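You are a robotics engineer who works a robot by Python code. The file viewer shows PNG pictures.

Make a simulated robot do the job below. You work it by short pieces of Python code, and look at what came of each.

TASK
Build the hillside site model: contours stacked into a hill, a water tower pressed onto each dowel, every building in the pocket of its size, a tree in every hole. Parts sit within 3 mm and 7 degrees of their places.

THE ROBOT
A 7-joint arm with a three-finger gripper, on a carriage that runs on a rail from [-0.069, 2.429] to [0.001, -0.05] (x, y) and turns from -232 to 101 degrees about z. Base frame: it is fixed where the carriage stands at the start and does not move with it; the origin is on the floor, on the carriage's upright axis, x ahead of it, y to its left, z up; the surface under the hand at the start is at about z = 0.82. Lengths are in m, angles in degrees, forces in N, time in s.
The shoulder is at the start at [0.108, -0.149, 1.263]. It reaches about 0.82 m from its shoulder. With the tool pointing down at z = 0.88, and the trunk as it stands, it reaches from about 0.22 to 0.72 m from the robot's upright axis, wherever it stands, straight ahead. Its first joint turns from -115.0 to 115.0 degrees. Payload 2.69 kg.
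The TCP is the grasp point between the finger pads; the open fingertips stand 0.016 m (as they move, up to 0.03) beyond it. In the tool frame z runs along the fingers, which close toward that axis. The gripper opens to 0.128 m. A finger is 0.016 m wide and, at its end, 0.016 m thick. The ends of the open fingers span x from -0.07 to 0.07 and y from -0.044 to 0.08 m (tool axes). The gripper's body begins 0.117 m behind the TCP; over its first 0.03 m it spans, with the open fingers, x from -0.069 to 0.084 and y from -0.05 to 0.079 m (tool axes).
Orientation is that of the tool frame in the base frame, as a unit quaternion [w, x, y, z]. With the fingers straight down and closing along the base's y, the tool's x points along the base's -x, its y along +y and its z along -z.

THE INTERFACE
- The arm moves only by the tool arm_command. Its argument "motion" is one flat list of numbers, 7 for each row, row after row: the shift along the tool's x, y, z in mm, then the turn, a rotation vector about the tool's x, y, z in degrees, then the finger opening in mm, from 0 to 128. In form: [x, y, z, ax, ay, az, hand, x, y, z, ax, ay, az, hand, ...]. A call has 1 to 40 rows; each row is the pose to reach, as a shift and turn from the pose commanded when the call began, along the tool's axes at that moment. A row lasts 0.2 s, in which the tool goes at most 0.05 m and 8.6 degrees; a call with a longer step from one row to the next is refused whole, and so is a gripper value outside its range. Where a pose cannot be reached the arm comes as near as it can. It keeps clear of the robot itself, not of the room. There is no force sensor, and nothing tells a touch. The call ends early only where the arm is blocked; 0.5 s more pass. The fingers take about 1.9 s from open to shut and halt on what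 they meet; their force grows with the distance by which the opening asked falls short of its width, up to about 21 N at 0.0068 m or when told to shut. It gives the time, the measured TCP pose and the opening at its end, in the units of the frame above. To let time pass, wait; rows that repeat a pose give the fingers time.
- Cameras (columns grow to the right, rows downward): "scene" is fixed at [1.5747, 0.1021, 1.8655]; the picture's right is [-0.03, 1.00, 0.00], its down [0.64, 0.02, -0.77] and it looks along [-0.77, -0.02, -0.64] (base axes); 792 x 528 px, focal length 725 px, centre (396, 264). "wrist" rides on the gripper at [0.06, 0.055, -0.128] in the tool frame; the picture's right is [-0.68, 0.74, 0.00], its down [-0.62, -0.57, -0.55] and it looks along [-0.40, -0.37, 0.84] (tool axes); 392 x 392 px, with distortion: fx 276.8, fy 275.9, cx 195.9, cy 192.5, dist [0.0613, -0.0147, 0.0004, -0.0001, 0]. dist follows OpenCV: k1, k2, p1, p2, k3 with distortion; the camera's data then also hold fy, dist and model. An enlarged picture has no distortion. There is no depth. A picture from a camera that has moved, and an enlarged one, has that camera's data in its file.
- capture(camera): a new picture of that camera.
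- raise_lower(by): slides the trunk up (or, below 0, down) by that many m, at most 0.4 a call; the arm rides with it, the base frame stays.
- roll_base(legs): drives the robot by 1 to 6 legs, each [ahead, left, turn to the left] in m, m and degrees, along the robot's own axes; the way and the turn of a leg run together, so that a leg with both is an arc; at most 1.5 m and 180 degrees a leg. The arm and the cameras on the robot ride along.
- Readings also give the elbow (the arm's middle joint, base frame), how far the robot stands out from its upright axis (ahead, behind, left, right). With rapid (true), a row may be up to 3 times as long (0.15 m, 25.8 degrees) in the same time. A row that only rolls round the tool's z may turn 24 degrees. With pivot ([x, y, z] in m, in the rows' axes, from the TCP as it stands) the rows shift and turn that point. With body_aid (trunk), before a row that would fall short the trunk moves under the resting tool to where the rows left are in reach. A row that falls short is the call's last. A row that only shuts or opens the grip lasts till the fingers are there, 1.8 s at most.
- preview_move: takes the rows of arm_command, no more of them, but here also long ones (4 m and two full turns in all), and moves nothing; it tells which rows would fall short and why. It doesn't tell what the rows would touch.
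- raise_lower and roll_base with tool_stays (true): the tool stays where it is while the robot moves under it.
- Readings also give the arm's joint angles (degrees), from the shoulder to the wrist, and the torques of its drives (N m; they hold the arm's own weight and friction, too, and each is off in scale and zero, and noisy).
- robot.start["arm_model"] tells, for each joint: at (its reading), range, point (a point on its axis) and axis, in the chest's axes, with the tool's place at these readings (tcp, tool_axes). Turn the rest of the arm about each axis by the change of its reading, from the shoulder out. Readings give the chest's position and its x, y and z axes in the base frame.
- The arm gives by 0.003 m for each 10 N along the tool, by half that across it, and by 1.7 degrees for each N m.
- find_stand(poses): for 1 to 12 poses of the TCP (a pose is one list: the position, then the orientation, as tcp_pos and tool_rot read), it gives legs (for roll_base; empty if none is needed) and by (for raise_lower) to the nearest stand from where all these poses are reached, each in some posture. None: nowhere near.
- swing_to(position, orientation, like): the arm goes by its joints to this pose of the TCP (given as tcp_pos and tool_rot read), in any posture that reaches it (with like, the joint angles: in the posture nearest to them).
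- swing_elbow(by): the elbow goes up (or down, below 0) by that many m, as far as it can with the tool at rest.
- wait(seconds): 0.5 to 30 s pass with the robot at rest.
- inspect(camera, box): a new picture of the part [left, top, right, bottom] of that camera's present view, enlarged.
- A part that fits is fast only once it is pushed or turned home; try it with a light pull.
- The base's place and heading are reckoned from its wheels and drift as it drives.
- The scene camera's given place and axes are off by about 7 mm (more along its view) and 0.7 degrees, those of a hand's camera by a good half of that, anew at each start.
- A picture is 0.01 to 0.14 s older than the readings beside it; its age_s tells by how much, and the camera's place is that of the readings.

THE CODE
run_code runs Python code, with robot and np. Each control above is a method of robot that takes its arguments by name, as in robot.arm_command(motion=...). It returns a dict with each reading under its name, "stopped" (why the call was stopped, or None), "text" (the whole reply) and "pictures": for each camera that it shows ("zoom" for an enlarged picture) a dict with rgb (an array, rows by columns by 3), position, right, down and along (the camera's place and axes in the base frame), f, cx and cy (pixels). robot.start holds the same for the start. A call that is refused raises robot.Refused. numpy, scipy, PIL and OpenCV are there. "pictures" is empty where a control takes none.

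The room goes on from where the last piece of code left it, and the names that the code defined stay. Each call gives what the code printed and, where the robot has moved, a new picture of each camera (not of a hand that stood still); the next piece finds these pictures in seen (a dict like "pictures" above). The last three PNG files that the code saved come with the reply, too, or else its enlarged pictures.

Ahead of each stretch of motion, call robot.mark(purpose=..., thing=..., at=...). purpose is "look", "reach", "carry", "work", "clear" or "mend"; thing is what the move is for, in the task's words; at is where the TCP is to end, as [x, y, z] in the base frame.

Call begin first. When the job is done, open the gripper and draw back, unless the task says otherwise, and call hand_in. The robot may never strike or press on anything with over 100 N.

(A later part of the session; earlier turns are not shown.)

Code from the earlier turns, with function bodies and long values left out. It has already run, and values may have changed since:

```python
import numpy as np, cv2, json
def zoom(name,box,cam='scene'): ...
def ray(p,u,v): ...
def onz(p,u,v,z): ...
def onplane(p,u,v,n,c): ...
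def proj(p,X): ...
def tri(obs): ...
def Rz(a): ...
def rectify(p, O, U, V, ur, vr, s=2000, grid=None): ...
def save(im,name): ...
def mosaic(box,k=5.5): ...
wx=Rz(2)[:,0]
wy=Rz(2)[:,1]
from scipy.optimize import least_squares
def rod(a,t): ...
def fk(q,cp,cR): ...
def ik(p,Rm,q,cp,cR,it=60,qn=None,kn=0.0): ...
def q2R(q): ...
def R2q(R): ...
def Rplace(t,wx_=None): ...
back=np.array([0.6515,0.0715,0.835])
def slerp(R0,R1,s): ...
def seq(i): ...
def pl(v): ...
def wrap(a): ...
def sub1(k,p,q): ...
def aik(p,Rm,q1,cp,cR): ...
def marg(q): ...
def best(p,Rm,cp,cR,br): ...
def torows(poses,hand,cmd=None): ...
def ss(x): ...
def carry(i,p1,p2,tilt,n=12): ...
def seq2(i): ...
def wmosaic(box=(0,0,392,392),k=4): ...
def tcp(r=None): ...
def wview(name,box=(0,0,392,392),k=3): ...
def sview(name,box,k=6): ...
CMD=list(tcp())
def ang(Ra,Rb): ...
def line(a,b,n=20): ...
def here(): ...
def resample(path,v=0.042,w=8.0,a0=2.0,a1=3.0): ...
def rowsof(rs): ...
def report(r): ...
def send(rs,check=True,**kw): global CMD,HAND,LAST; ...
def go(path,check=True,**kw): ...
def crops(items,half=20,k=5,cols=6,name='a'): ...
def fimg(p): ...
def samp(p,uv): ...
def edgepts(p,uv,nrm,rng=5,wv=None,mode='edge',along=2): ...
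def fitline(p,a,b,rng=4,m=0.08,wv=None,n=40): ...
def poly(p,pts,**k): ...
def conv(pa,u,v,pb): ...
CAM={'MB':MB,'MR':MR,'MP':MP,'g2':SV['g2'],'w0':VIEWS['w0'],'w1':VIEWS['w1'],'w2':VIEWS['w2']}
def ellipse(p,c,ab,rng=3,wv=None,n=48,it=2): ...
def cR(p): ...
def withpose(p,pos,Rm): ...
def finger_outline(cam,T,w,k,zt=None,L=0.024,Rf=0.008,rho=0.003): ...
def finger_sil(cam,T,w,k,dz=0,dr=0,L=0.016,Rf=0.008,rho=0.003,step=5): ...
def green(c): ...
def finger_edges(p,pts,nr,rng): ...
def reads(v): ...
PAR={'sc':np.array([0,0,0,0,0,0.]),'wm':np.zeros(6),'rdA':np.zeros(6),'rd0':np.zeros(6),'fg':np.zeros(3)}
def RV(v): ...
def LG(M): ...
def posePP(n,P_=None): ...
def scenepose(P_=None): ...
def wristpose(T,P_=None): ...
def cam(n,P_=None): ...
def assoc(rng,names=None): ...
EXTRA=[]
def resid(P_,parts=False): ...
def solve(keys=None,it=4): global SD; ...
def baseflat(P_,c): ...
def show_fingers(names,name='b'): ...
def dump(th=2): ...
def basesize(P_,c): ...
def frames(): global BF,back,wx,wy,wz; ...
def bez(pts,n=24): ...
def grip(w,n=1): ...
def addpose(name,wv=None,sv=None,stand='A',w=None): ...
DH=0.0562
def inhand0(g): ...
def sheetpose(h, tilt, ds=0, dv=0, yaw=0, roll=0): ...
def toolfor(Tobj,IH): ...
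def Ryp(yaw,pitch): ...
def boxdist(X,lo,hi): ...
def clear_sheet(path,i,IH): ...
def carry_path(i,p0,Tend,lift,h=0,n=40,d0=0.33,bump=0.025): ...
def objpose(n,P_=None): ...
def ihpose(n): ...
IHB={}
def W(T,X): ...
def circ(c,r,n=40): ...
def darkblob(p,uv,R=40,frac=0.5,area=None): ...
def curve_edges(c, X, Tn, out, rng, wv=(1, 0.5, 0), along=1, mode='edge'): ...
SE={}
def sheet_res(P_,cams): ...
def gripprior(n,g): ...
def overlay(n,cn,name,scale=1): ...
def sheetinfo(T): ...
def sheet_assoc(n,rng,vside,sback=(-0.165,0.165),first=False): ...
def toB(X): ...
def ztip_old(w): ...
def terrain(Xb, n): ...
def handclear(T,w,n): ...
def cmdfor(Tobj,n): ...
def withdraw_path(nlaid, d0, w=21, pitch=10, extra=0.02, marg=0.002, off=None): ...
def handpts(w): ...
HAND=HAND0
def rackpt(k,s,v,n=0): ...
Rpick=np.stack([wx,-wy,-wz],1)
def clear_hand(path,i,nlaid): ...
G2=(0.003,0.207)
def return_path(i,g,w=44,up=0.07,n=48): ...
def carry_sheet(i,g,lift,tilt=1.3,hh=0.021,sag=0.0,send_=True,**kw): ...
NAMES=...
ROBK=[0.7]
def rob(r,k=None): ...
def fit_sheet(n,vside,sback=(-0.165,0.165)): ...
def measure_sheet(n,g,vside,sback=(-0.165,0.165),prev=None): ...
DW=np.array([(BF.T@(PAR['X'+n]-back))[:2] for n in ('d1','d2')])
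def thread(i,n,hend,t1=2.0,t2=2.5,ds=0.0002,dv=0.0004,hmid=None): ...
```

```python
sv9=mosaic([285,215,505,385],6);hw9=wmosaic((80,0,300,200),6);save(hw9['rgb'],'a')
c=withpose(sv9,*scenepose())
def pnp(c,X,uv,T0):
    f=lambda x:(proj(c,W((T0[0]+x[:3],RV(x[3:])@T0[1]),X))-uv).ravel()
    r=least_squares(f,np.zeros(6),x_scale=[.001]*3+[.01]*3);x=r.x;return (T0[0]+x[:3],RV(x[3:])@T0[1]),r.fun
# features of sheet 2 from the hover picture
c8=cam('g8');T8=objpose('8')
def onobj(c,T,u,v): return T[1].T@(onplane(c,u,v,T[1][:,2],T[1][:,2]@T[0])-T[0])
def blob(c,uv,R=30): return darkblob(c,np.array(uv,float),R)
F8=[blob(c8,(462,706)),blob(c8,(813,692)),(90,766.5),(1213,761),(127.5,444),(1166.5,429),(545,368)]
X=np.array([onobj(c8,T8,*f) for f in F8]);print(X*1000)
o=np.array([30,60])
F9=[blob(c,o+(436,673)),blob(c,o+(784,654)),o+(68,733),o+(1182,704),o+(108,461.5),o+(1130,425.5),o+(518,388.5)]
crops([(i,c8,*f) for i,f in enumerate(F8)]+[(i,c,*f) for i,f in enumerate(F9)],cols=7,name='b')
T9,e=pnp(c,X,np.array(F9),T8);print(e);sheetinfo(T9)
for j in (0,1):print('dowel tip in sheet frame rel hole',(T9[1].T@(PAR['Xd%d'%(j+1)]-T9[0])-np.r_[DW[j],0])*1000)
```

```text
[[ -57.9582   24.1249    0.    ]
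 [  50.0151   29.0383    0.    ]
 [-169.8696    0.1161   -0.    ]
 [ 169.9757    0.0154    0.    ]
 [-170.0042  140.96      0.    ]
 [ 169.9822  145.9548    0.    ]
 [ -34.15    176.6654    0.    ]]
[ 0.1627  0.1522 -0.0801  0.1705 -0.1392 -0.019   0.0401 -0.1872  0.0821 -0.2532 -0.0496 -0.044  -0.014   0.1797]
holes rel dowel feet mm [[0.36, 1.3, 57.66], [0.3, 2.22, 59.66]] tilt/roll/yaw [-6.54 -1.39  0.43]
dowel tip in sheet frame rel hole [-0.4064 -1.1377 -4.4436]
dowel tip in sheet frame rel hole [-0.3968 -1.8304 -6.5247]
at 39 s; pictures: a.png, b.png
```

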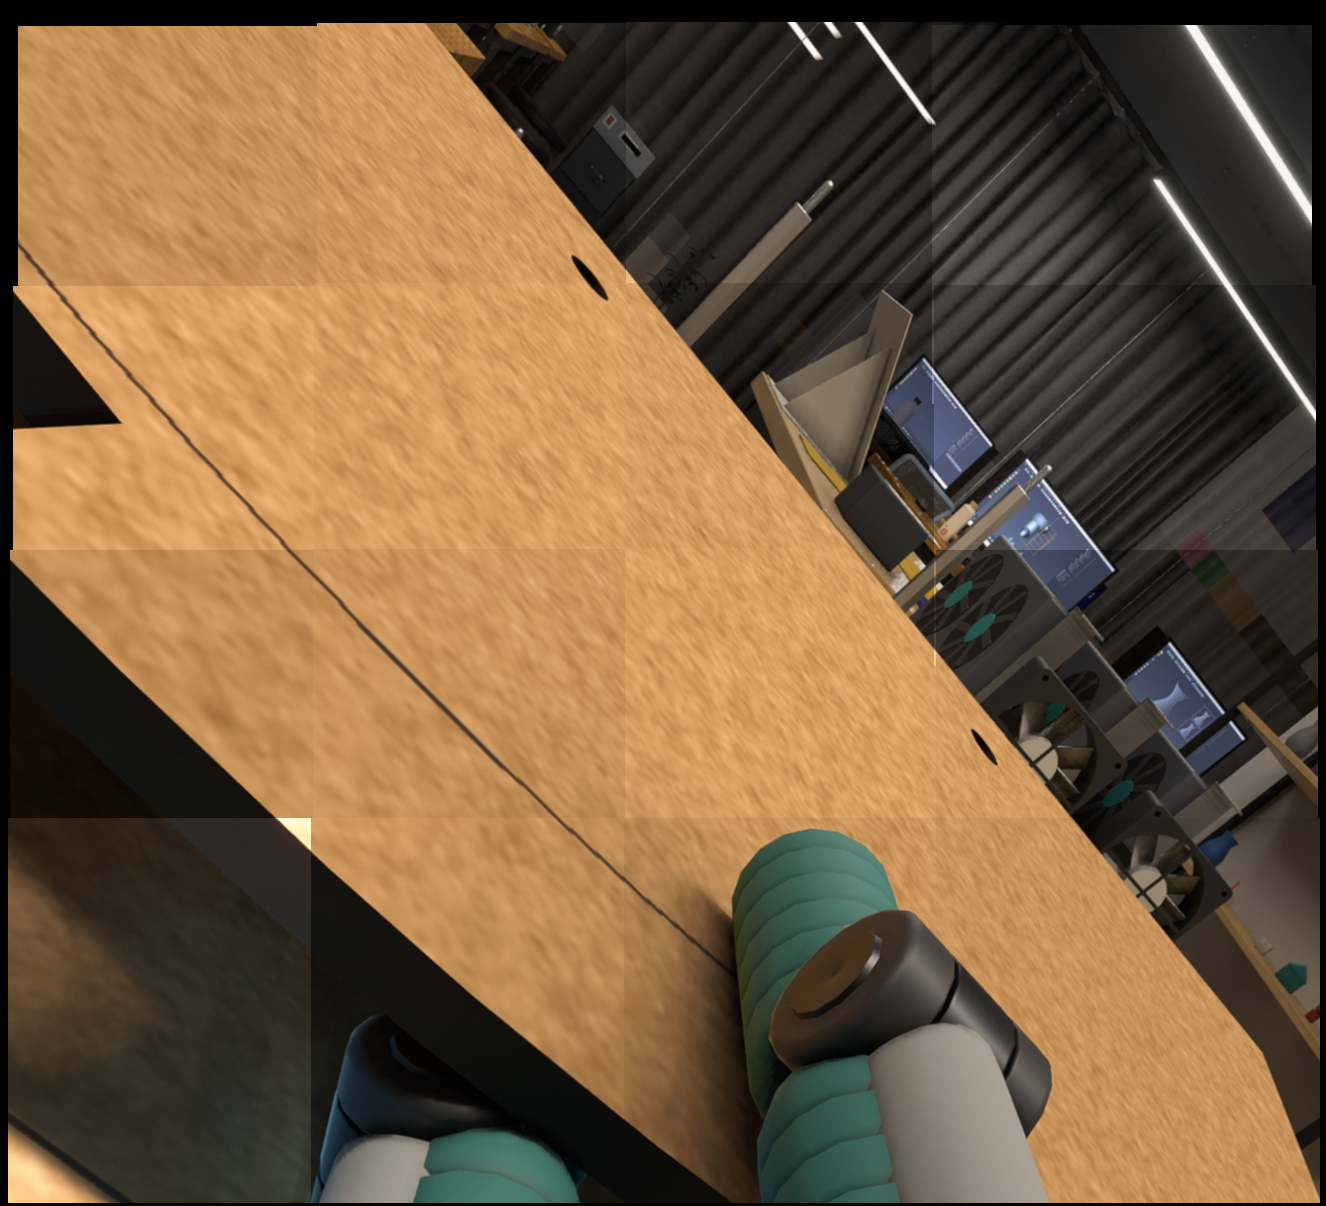

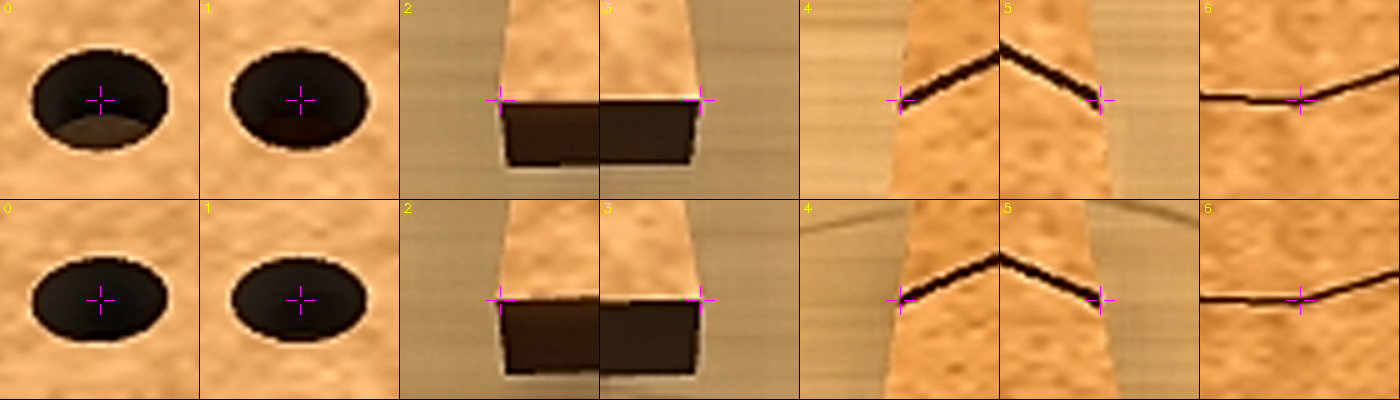

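```python
Ta=cmdfor(sheetpose(DH+0.0,2.0,0,-0.0003),'8')
robot.mark(purpose='mend',thing='second contour',at=Ta[0].tolist())
go(line(here(),(*Ta,0),10),v=0.008,a0=1,a1=2)
measure_sheet('9',G2,0.17,prev='8');save(CAM['g9']['rgb'],'a')
```

```text
6 rows
t 40.8 stopped None tcp [0.435  0.0798 0.8974] err mm [ 3.3 -1.8 -2.4] rot err [-0.24  0.56 -0.2 ] w 0.0131 
 q [47.1, 43.2, 112.9, 67.7, 54.7, 107.3, -124.8] tau [1.0, 0.01, -12.93, -1.23, -0.1, 2.03, -0.01] chest z 1.2828
g9 0 [467.9539 737.9499] [466.6133 745.7977]
g9 1 [816.4248 724.3526] [814.6026 732.3543]
w9 0 [793.9979 757.7986] [800.0278 769.7222]
w9 1 [394.6515 314.7914] [391.72  315.975]
chi2 192.1611920042818 1245
chi2 175.4406399047477 1385
chi2 158.80305822262983 1385
chi2 158.43679228591614 1385
holes rel dowel feet mm [[0.19, -0.47, 54.38], [0.19, -0.5, 54.67]] tilt/roll/yaw [ 2.48 -0.04 -0.02]
ih [ 0.0533 -0.5408 -0.7158  2.9575  1.23    0.5195] p [ 1.7052  0.0228 -0.8923 -1.0484  8.3013 -3.0429] [('g9', 0, 32), ('g9', 1, 32), ('g9', 'back', 40), ('g9', 'side', 20), ('g9', 'side', 20), ('w9', 0, 2), ('w9', 1, 2)]
at 41 s; pictures: scene, wrist, a.png
```

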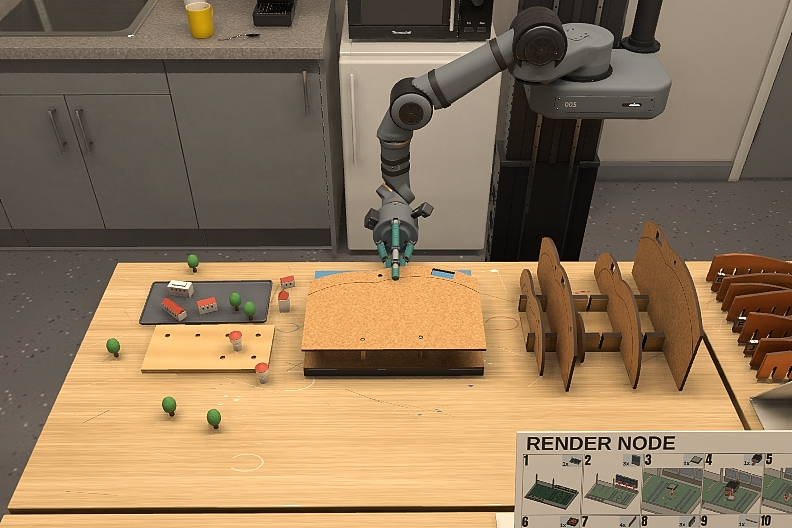

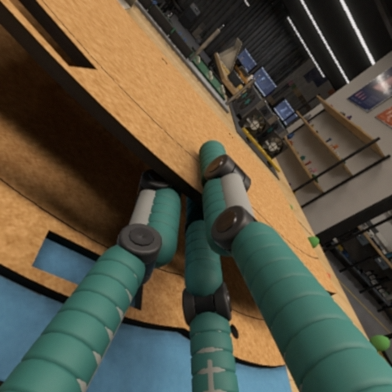

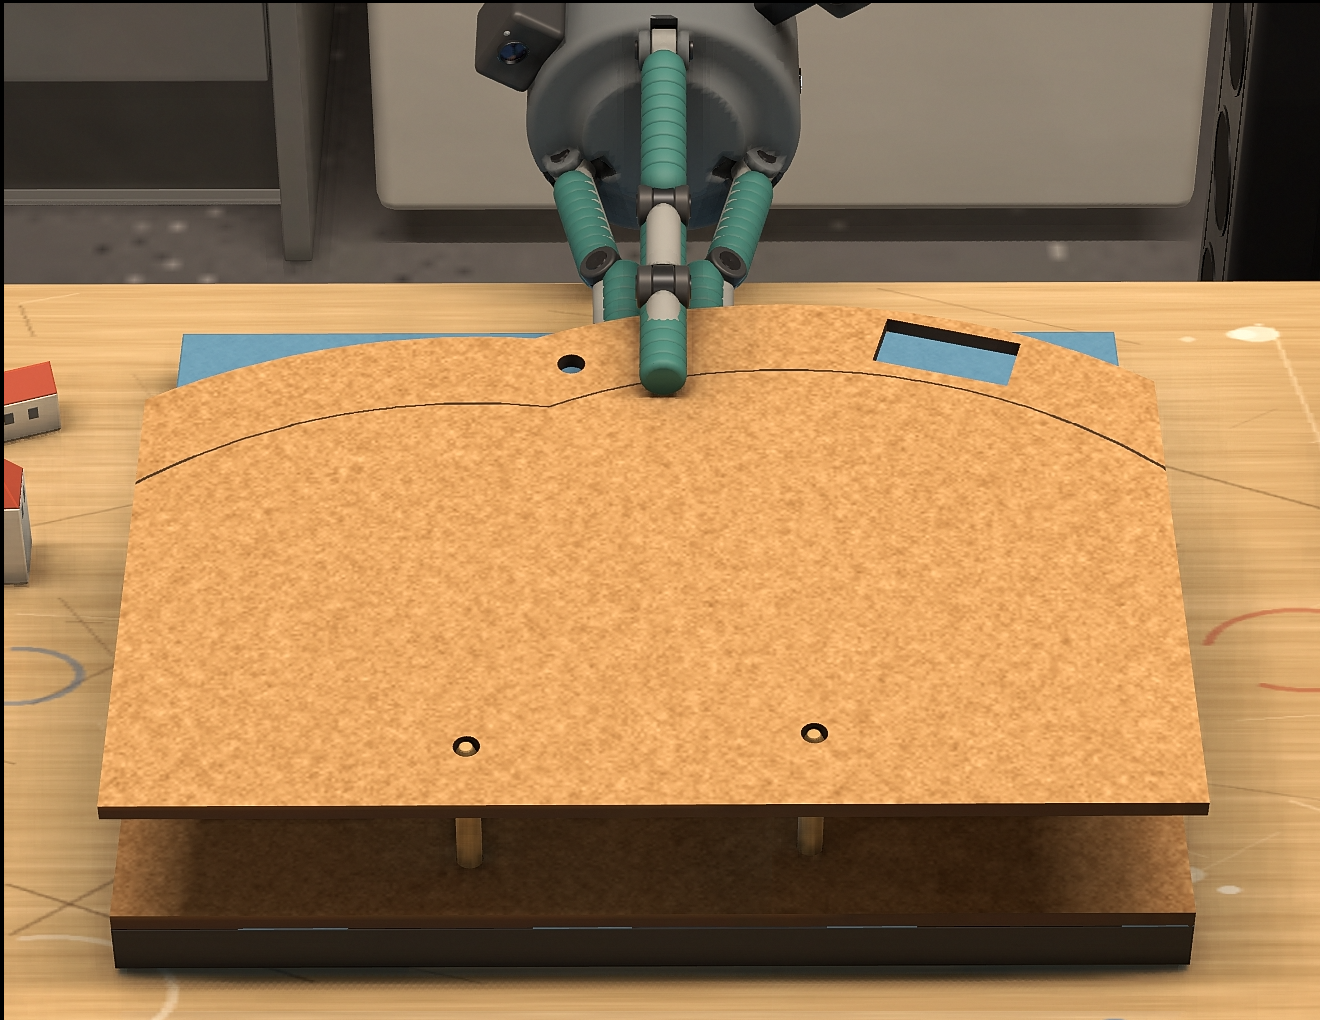

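```python
SE['9']=[x for x in SE['9'] if x[0]!='w9']
Tm=cmdfor(sheetpose(DH-0.010,2.2,0,0),'8');Tb=cmdfor(sheetpose(0.027,2.4,0,0),'8')
p1=line(here(),(*Tm,0),6);p2=line(p1[-1],(*Tb,0),10)
robot.mark(purpose='carry',thing='second contour',at=Tb[0].tolist())
go(p1+p2,v=[0.0025]*6+[0.005]*10,a0=1,a1=2)
save(mosaic([290,225,500,385],6)['rgb'],'a')
```

```text
9 rows
t 42.8 stopped None tcp [0.4336 0.08   0.8729] err mm [ 2.2 -1.6  1. ] rot err [-0.17 -0.13 -0.14] w 0.0131 
 q [49.8, 39.4, 120.0, 56.7, 55.3, 107.9, -121.3] tau [1.89, 0.34, -11.92, -0.92, -0.1, 1.15, -0.05] chest z 1.2829
at 43 s; pictures: scene, wrist, a.png
```

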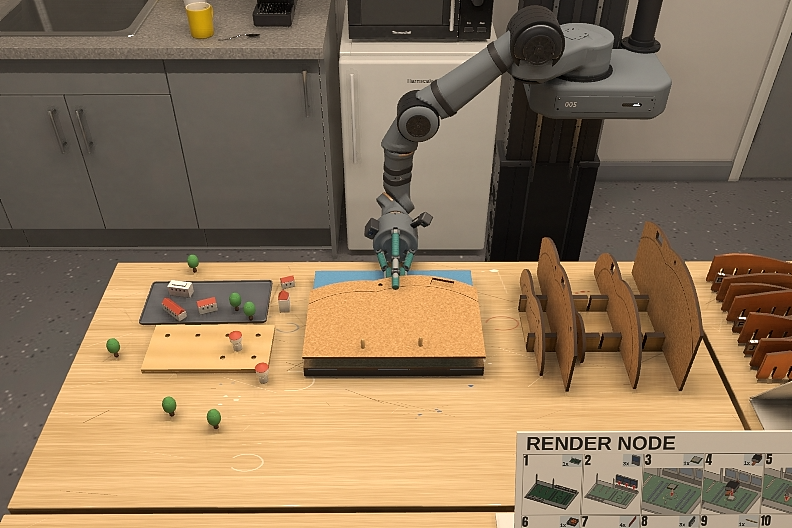

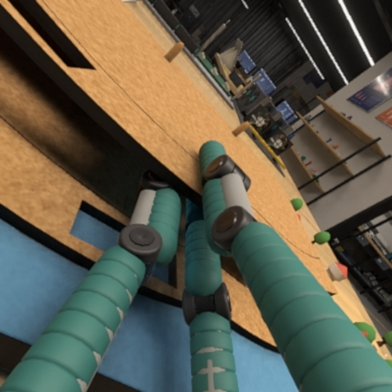

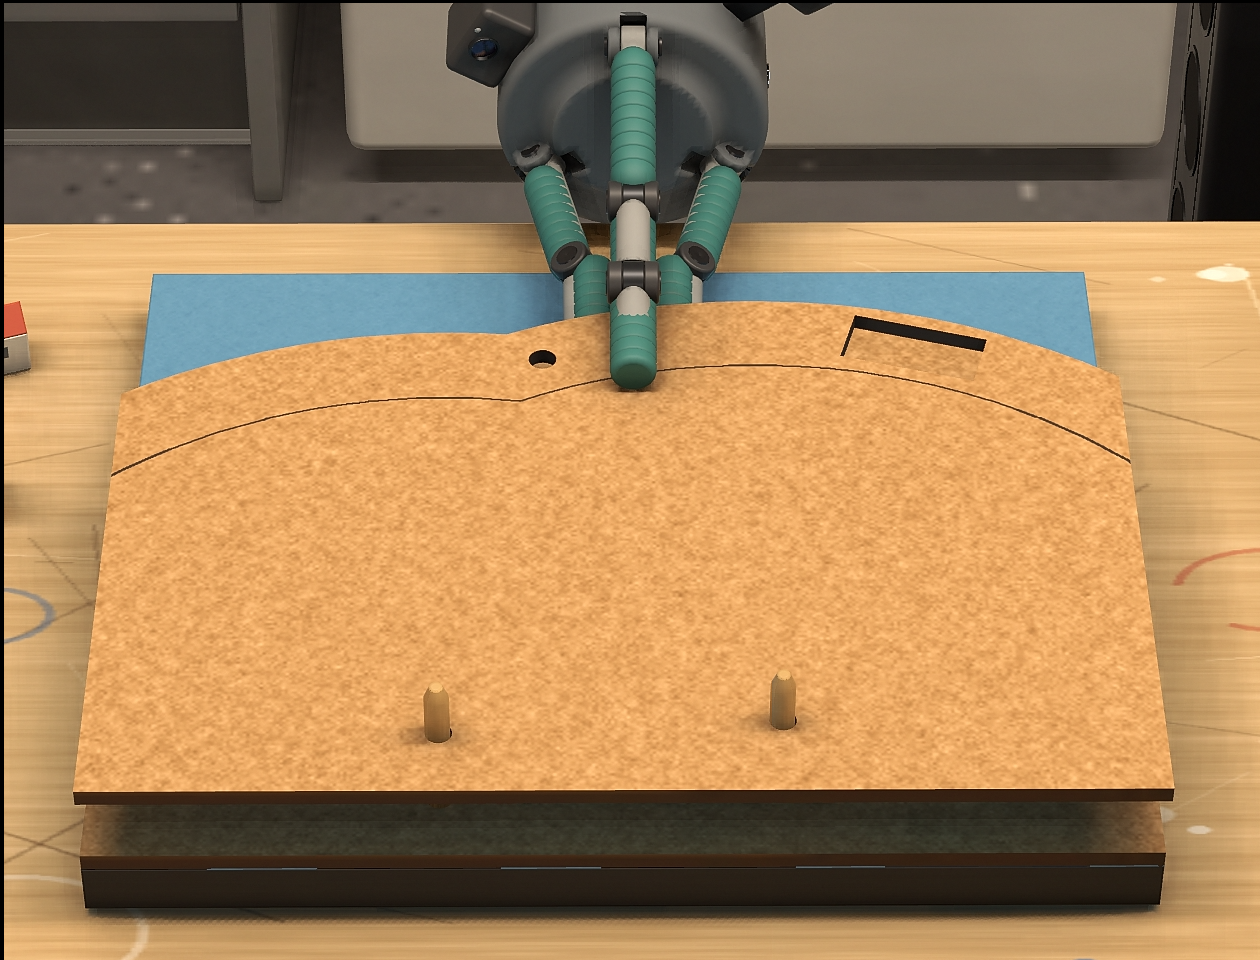

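```python
def release(i,d0,**kw):
    global HAND
    wp=withdraw_path(i,d0,w=20,marg=0.0015,off=wz*0.0005,**kw)
    print([np.round(toB(W((p,Rm),[0,-0.01,0.03]))[0][1:]*1000,1).tolist() for p,Rm,w in [here()]+wp[::5]])
    robot.mark(purpose='clear',thing=NAMES[i],at=wp[-1][0].tolist())
    H0=HAND;HAND=20;rs=resample(wp,v=0.014,w=3,a0=2,a1=2);HAND=H0
    send([(CMD[0],CMD[1],20)]+rs)
    p=mosaic([290,235,500,385],6);save(p['rgb'],'a');return p
hsL2=release(1,0.048,extra=0.015)
```

```text
[[179.4, 20.8], [181.6, 20.3], [192.4, 19.3], [203.3, 17.9], [214.2, 15.2], [225.0, 13.4], [235.9, 13.3]]
t 45.3 stopped None tcp [0.3715 0.0767 0.8681] err mm [ 1.1 -3.3 -0.6] rot err [-0.14 -0.19  0.21] w 0.0202 
 q [52.3, 47.7, 110.4, 71.7, 50.4, 95.4, -120.9] tau [0.95, -1.09, -12.26, -0.62, -0.26, 1.37, 0.0] chest z 1.283
at 45 s; pictures: scene, wrist, a.png
```

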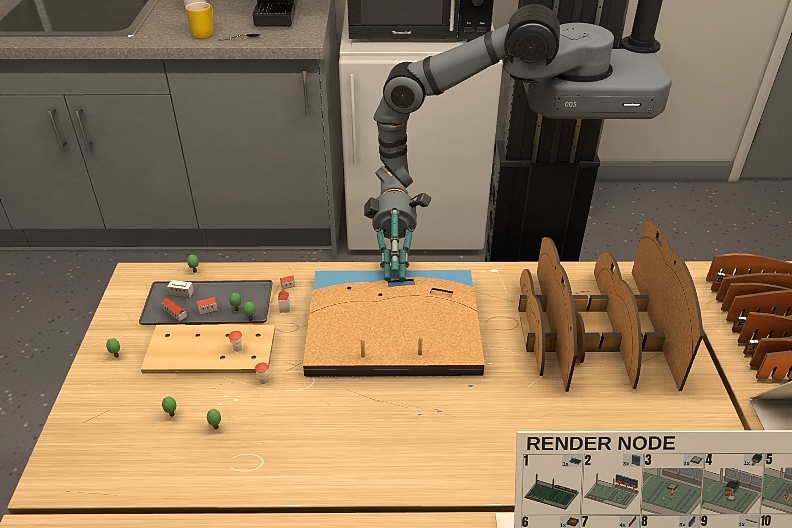

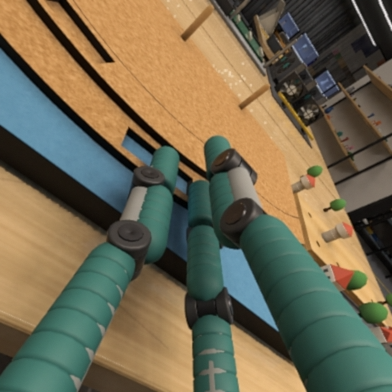

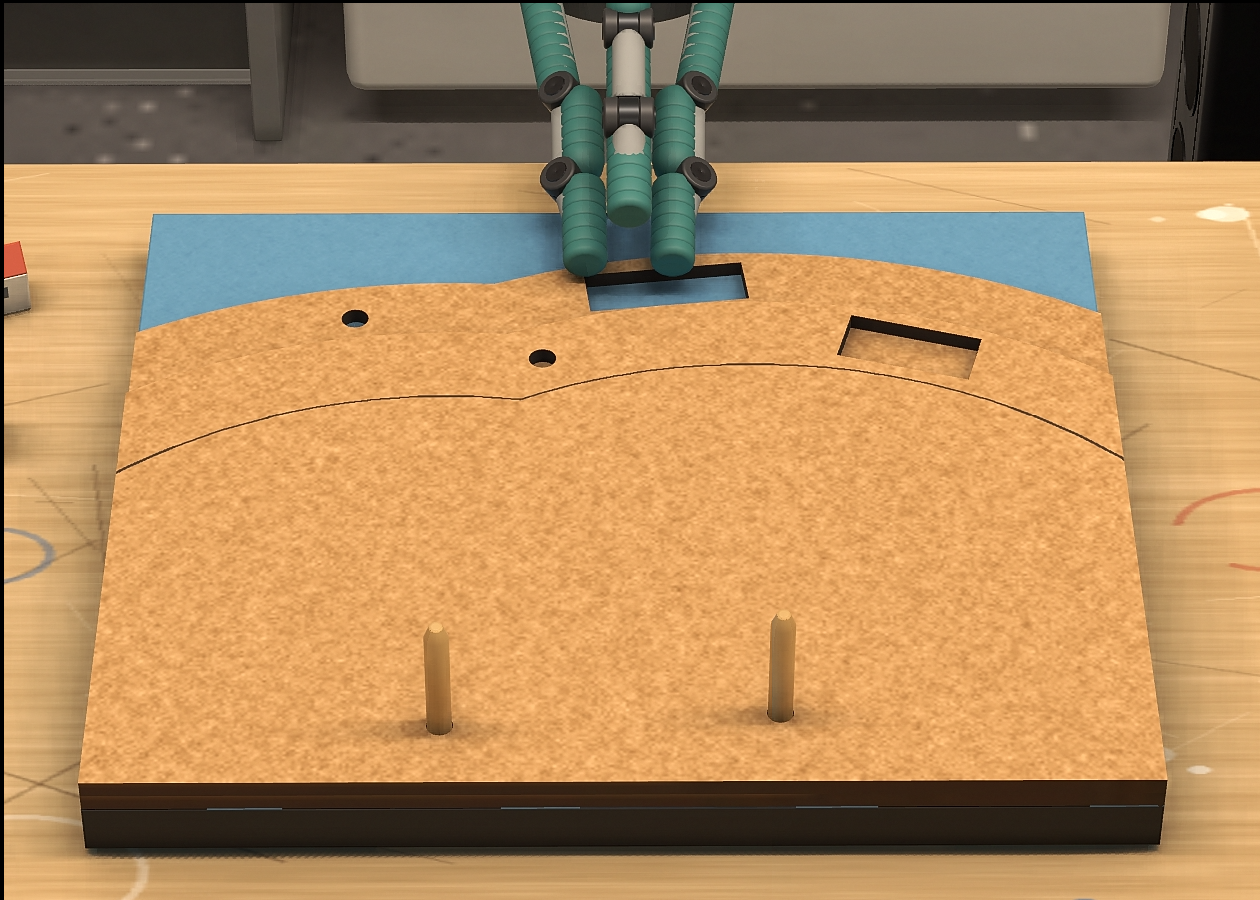

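```python
def scam(p): return withpose(p,*scenepose())
def topview(p,n,name,ur=(-0.18,0.18),vr=(-0.01,0.3),s=3000,wrist=False):
    im=rectify(p if wrist else scam(p),back+wz*n,wy,-wx,ur,vr,s,0.02);save(im,name);return im
topview(hsL2,0.012,'a')
mr=mosaic([505,200,720,400],6)
ims=[rectify(scam(mr),rackpt(k,0,0),wx,wz,(-0.18,0.18),(-0.01,0.21),1800,0.02) for k in (6,4)]
save(np.vstack(ims),'b')
```

```text
at 45 s; pictures: a.png, b.png
```

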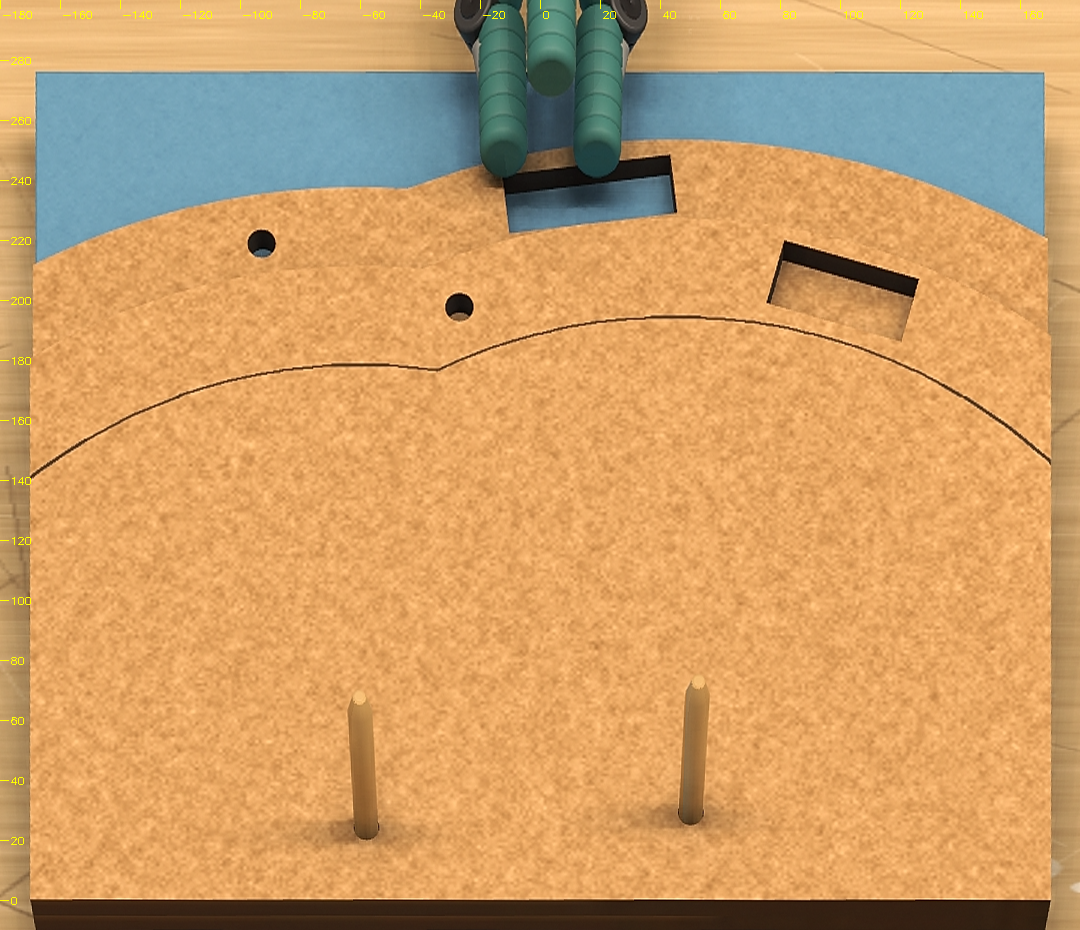

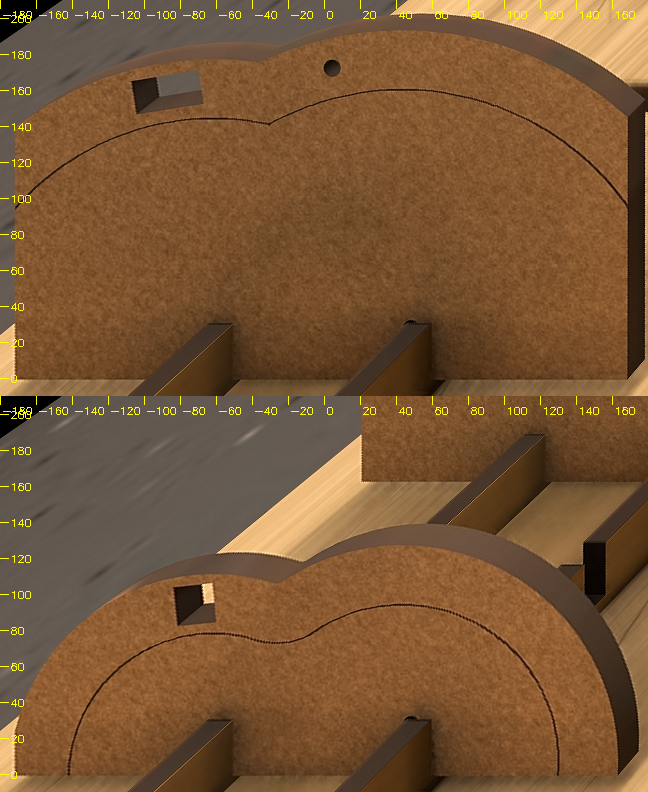

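```python
Hs=[.262,.228,.1945,.161,.128,.095,.062]
def fetch(i,g,w=44,minc=5):
    path,vs,pg=return_path(i,g,w);rs=resample(path,v=vs,w=8,a0=2,a1=3);cl=clear_hand(rs,i,i);print(len(rs));print(cl.T)
    print(np.round([[(p-pg)@wy*1000,(p-pg)@wz*1000,ang(Rm,Rpick)] for p,Rm,h in rs[-9:]]).T)
    if cl.min()<minc: print('too close');return False
    robot.mark(purpose='reach',thing=NAMES[i],at=pg.tolist())
    ok=send(rs+[(pg,Rpick,0)])
    if ok: save(wmosaic((60,60,330,300),3)['rgb'],'a')
    return ok
G3=(0.003,0.179)
fetch(2,G3)
```

```text
24
[[206 200 192 189 167 146 127 114  89  69  58  56  57  68  82  97  73  54  43  19   8   8   8   8]
 [205 197 190 187 188 194 205 219 234 252 270 290 311 333 357 382 410 438 469 474 466 461 459 458]
 [ 11  38  63  89 109 124 137 148 189 198 207 216 224 232 240 246 250 250 245 218 193 172 159 155]]
[[-121.  -88.  -53.  -16.   -0.   -0.    0.    0.    0.]
 [  92.   95.   95.   89.   62.   37.   17.    4.    0.]
 [  22.   15.    7.    0.    0.    0.    0.    0.    0.]]
t 51.8 stopped None tcp [0.5086 0.6101 1.0054] err mm [ 2.5 -3.4 -4.2] rot err [ 0.11  0.2  -0.01] w 0.0133 
 q [-48.9, 46.2, 41.9, 109.4, -8.3, 33.3, 172.8] tau [-0.17, -0.85, -13.23, -4.06, -0.16, -0.06, -0.01] chest z 1.2835
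at 52 s; pictures: scene, wrist, a.png
```

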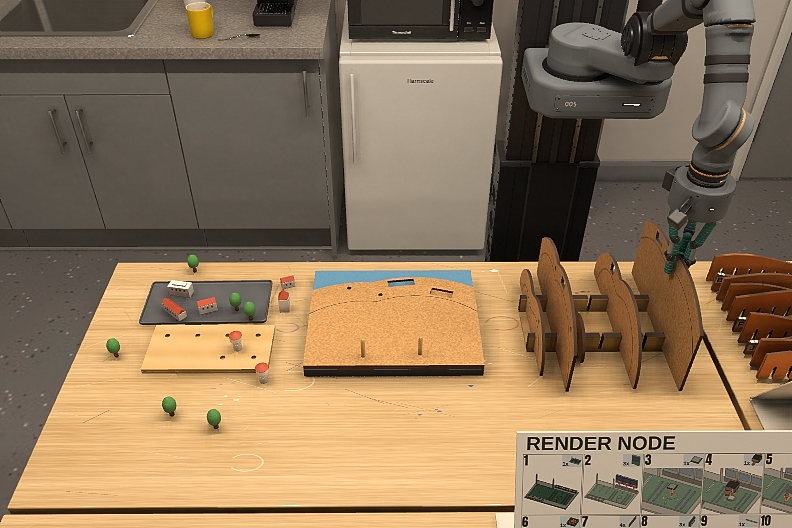

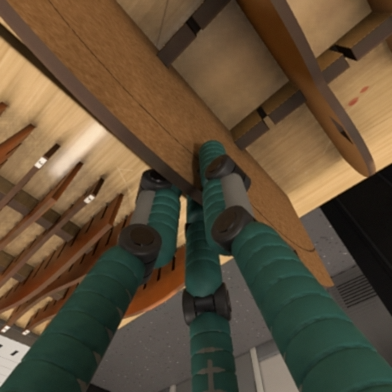

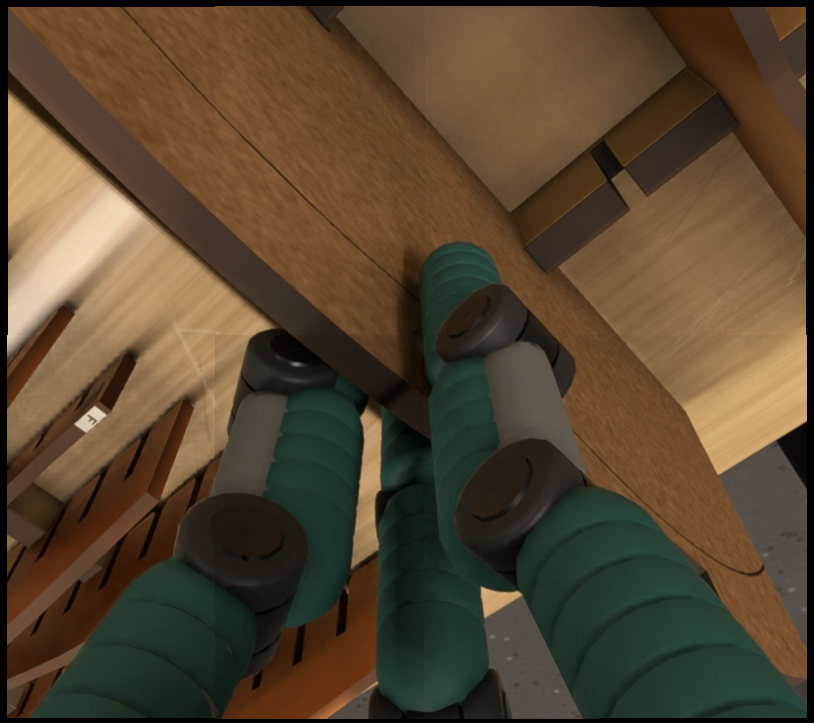

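```python
if carry_sheet(2,G3,0.165,tilt=1.5,hh=0.014,d0=0.42,bump=0.03):
    measure_sheet('10',G3,0.135);overlay('10','g10','a')
```

```text
28
[[  0   0  28  68  82  95  74  68  51  31  29  32  39  48  55  59  60  65  75  90  98 101 106 108 106 105 102  99]
 [475 475 475 476 480 487 466 431 394 354 311 267 225 187 153 126 107  90  76  72  72  69  66  58  44  30  19  14]
 [ -5  15  48  88 127 167 183 183 182 179 171 163 155 150 144 138 132 128 125 123 122 120 118 111  98  85  74  70]]
[[ 76  85 108 141 176 212 220 217 202 188 180 177 179 187 195 205 215 227 239 249 253 257 247 226 205 195 192 192]
 [466 476 494 507 522 539 521 489 458 429 400 374 352 332 313 293 272 251 231 212 193 174 157 142 129 124 123 123]
 [164 183 216 256 296 335 351 352 351 349 347 344 341 338 331 291 277 261 242 222 199 174 148 118  86  60  45  41]]
ok True
t 57.8 stopped None tcp [0.4615 0.0768 0.9103] err mm [ 1.  -4.6 -0.6] rot err [-0.36  0.38 -0.17] w 0.0133 
 q [33.7, 55.9, 111.2, 62.6, 55.1, 107.1, -118.0] tau [0.04, -0.44, -13.75, -1.53, 0.24, 1.74, -0.01] chest z 1.2827
g10 0 [464.4871 706.8244] [451.9721 705.7744]
g10 1 [815.0039 693.9439] [802.2648 694.3599]
w10 0 [825.0803 811.3518] [828.3185 821.6331]
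w10 1 [390.7168 333.2465] [395.0227 346.3282]
chi2 123.41924296356203 1414
chi2 125.38234912563003 1554
chi2 123.0872402925678 1554
chi2 123.08937364672317 1554
holes rel dowel feet mm [[-3.92, 2.13, 69.52], [-3.9, 1.73, 69.37]] tilt/roll/yaw [ 2.    0.17 -0.21]
ih [-1.6843 -0.8114 -0.6926  4.4798  0.0158 -0.2493] p [-0.1219 -1.6733  0.545  -2.8872  4.2533 -3.648 ] [('g10', 0, 32), ('g10', 1, 32), ('g10', 'back', 40), ('g10', 'side', 20), ('g10', 'side', 20), ('w10', 0, 2), ('w10', 1, 2)]
at 58 s; pictures: scene, wrist, a.png
```

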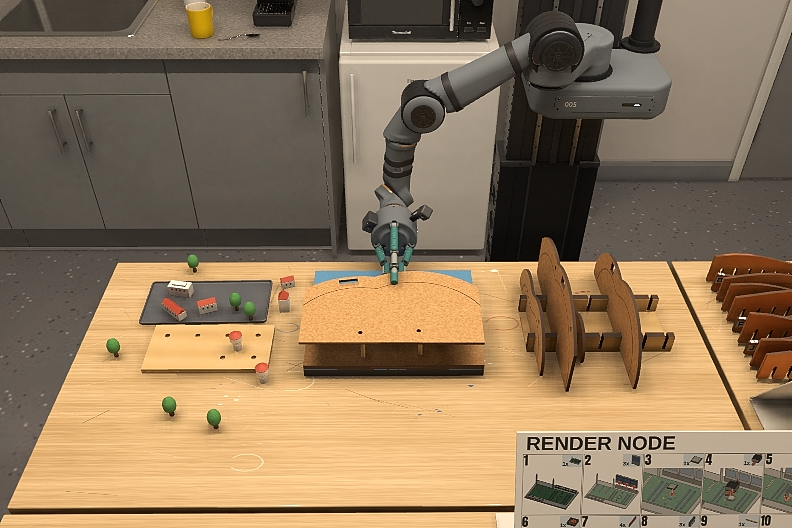

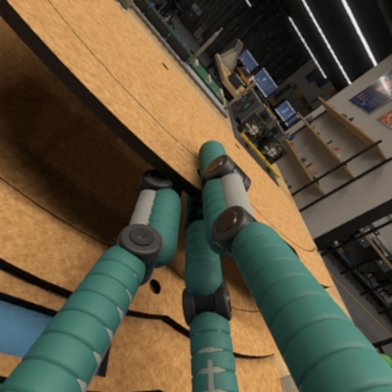

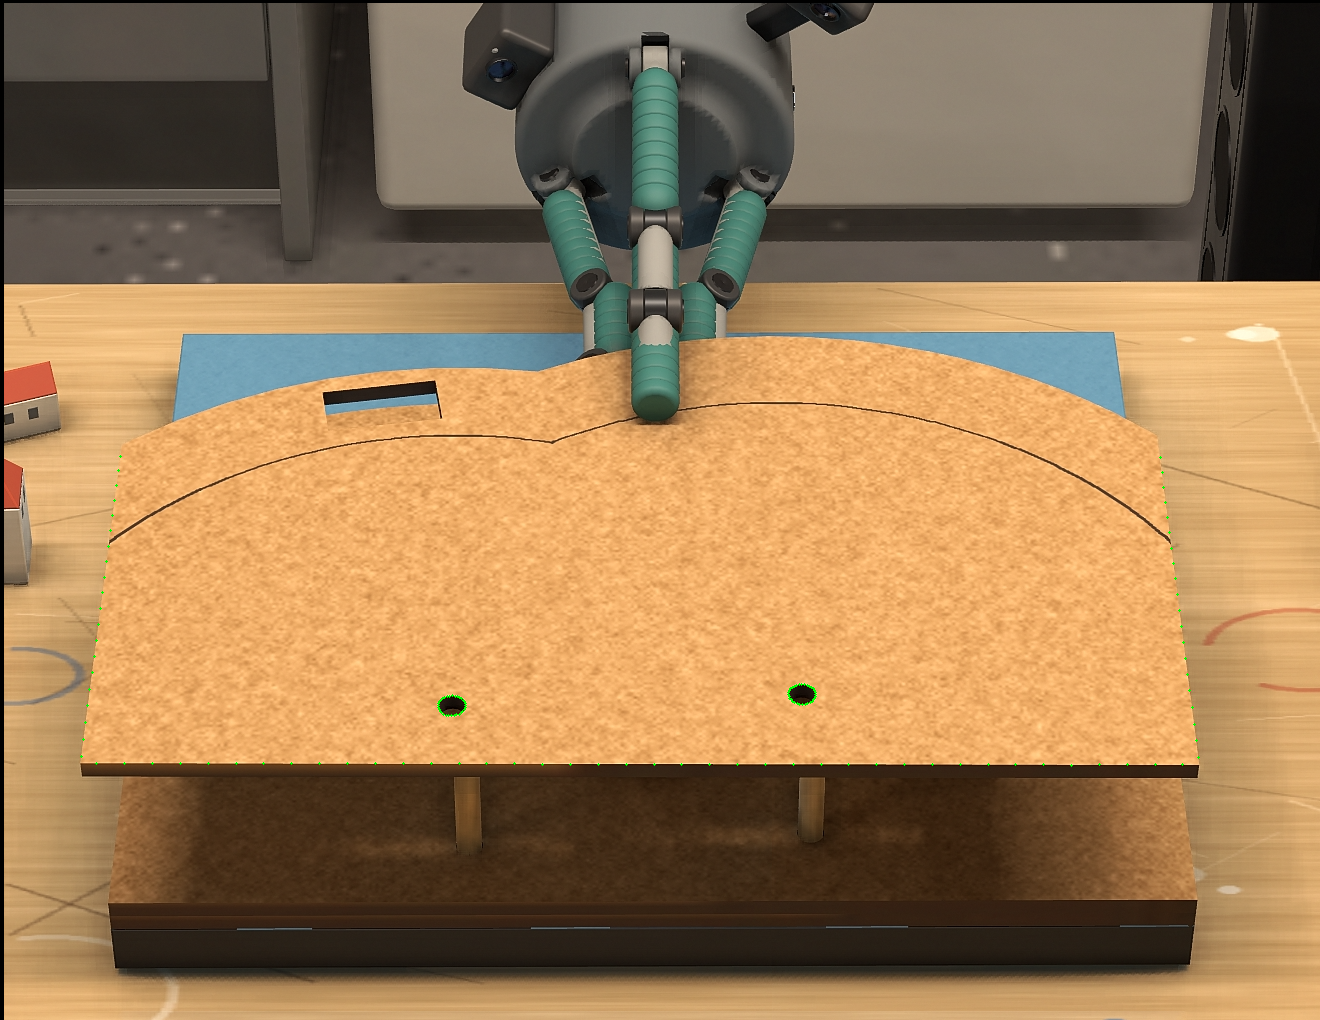

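```python
def enter(i,n,tilt=2.3,ds=0,dv=0,depth=0.002):
    Ta=cmdfor(sheetpose(DH+0.003+0.003,tilt,ds,dv),n);Tb=cmdfor(sheetpose(DH+0.003-depth,tilt,ds,dv),n)
    a=here();p0=[(p,slerp(a[1],Ta[1],min(1,(k+1)/16)),0) for k,p in enumerate(bez([a[0],Ta[0]+wz*0.003,Ta[0]]))];p1=line(p0[-1],(*Tb,0),6)
    robot.mark(purpose='carry',thing=NAMES[i],at=Tb[0].tolist())
    return go(p0+p1,v=[0.005]*len(p0)+[0.003]*6,a0=1,a1=1)
enter(2,'10',2.3,-0.0005,0.0002)
measure_sheet('11',G3,0.135,prev='10');save(CAM['g11']['rgb'],'a')
```

```text
5 rows
t 59.0 stopped None tcp [0.4642 0.0809 0.899 ] err mm [ 2.1 -3.4 -0.5] rot err [-0.01  0.15  0.13] w 0.0133 
 q [35.0, 53.9, 113.8, 59.2, 55.3, 107.1, -116.9] tau [0.58, -0.93, -13.43, -1.79, 0.24, 1.81, -0.04] chest z 1.2827
g11 0 [471.0966 739.6859] [466.557  735.6917]
g11 1 [819.5908 725.067 ] [815.2192 721.3842]
w11 0 [828.2924 821.7256] [828.3486 821.0259]
w11 1 [395.1262 346.2866] [395.2366 346.0634]
chi2 142.03029091492965 1587
chi2 147.8038347308932 1727
chi2 144.66621263107717 1727
chi2 144.66161279291794 1727
holes rel dowel feet mm [[0.35, 0.04, 58.17], [0.32, 0.57, 58.64]] tilt/roll/yaw [ 2.06 -0.15  0.29]
ih [ 0.0377  0.0928 -0.0284 -0.4783  0.1473 -0.6866] p [-0.2426 -1.6087  1.1375  0.4791  0.6999  1.1609] [('g11', 0, 32), ('g11', 1, 32), ('g11', 'back', 40), ('g11', 'side', 20), ('g11', 'side', 20), ('w11', 0, 2), ('w11', 1, 2)]
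at 59 s; pictures: scene, wrist, a.png
```

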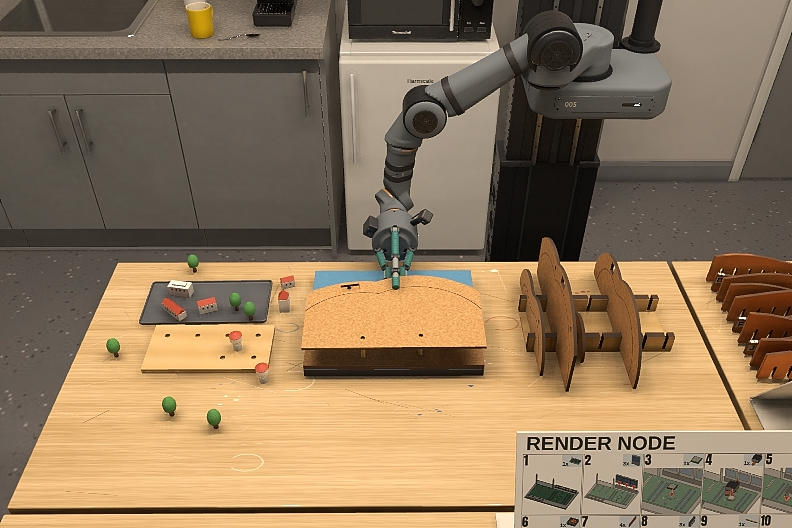

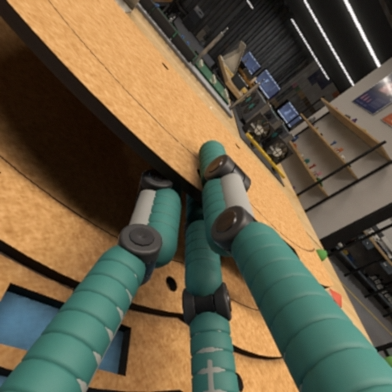

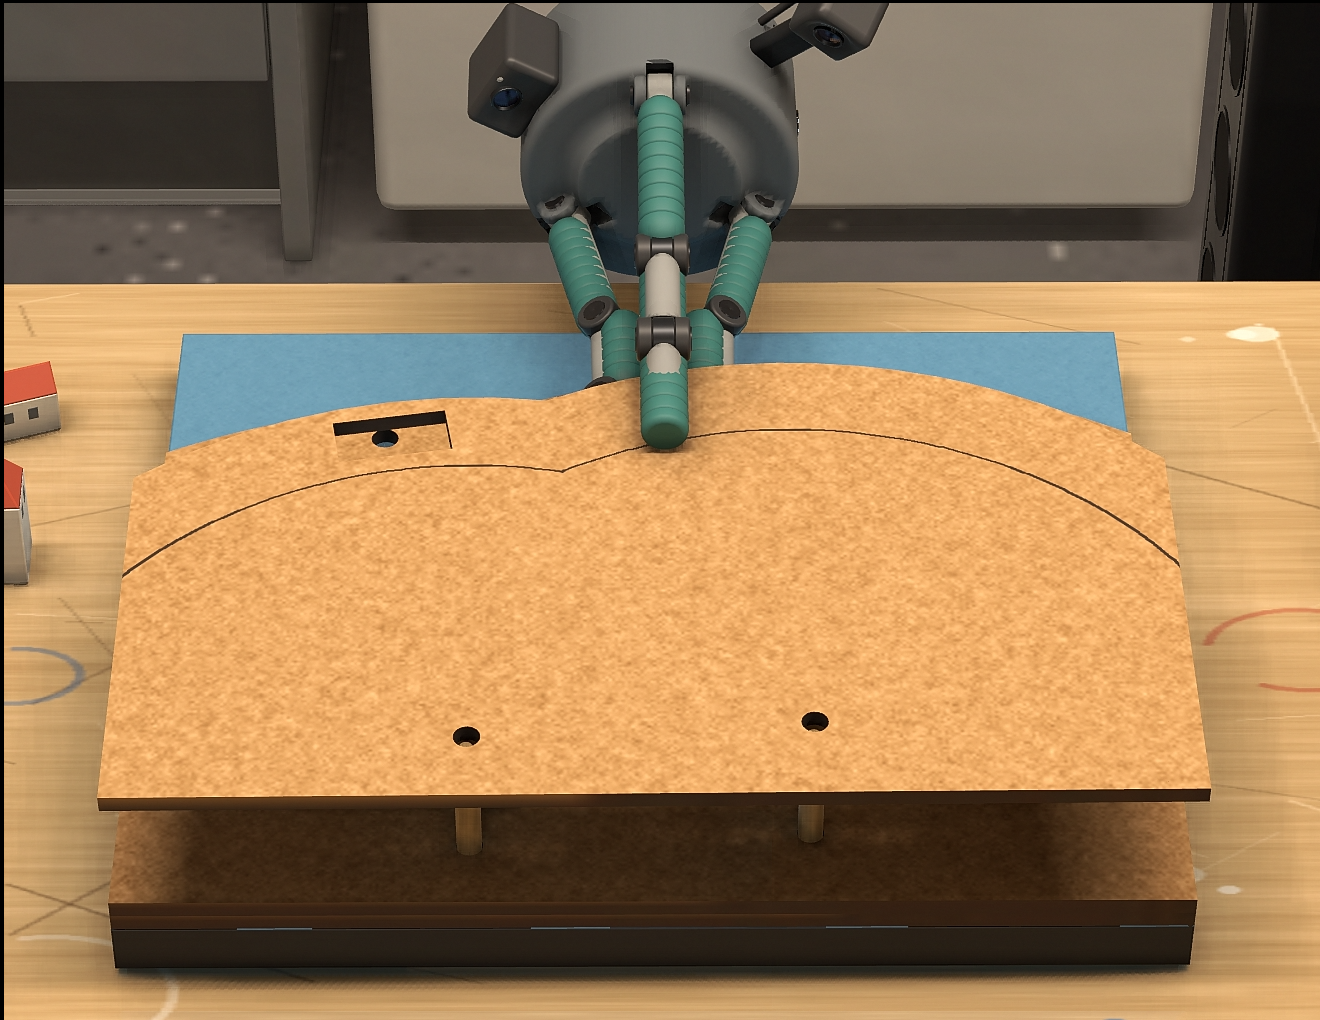

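```python
def slide(i,n,t2=2.5,marg=0.003,ds=0,dv=-0.0002,t1=2.2):
    c=handclear(toolfor(sheetpose(0.04,t2),ihpose(n)),0.0135,i);hend=0.04-c[0]+marg;print('hend',hend,c)
    hm=max(hend,DH-0.008)
    Tm=cmdfor(sheetpose(hm,t1 if hm>hend else t2,ds,dv),n);Tb=cmdfor(sheetpose(hend,t2,ds,dv),n)
    p1=line(here(),(*Tm,0),6);p2=line(p1[-1],(*Tb,0),10)
    robot.mark(purpose='carry',thing=NAMES[i],at=Tb[0].tolist())
    go(p1+p2,v=[0.0025]*6+[0.005]*10,a0=1,a1=2)
    save(mosaic([290,225,500,385],6)['rgb'],'a')
slide(2,'11')
```

```text
hend 0.03332214783749174 (np.float64(0.009677852162508261), array([-0.0215, -0.0217, -0.0102]))
9 rows
t 60.9 stopped None tcp [0.4638 0.0818 0.8764] err mm [ 1.1 -3.   0.9] rot err [ 0.1 -0.8 -0.1] w 0.0133 
 q [38.0, 49.7, 120.2, 51.0, 57.0, 107.1, -115.1] tau [-0.78, -0.97, -11.66, -1.13, -0.27, 0.69, 0.01] chest z 1.2828
at 61 s; pictures: scene, wrist, a.png
```

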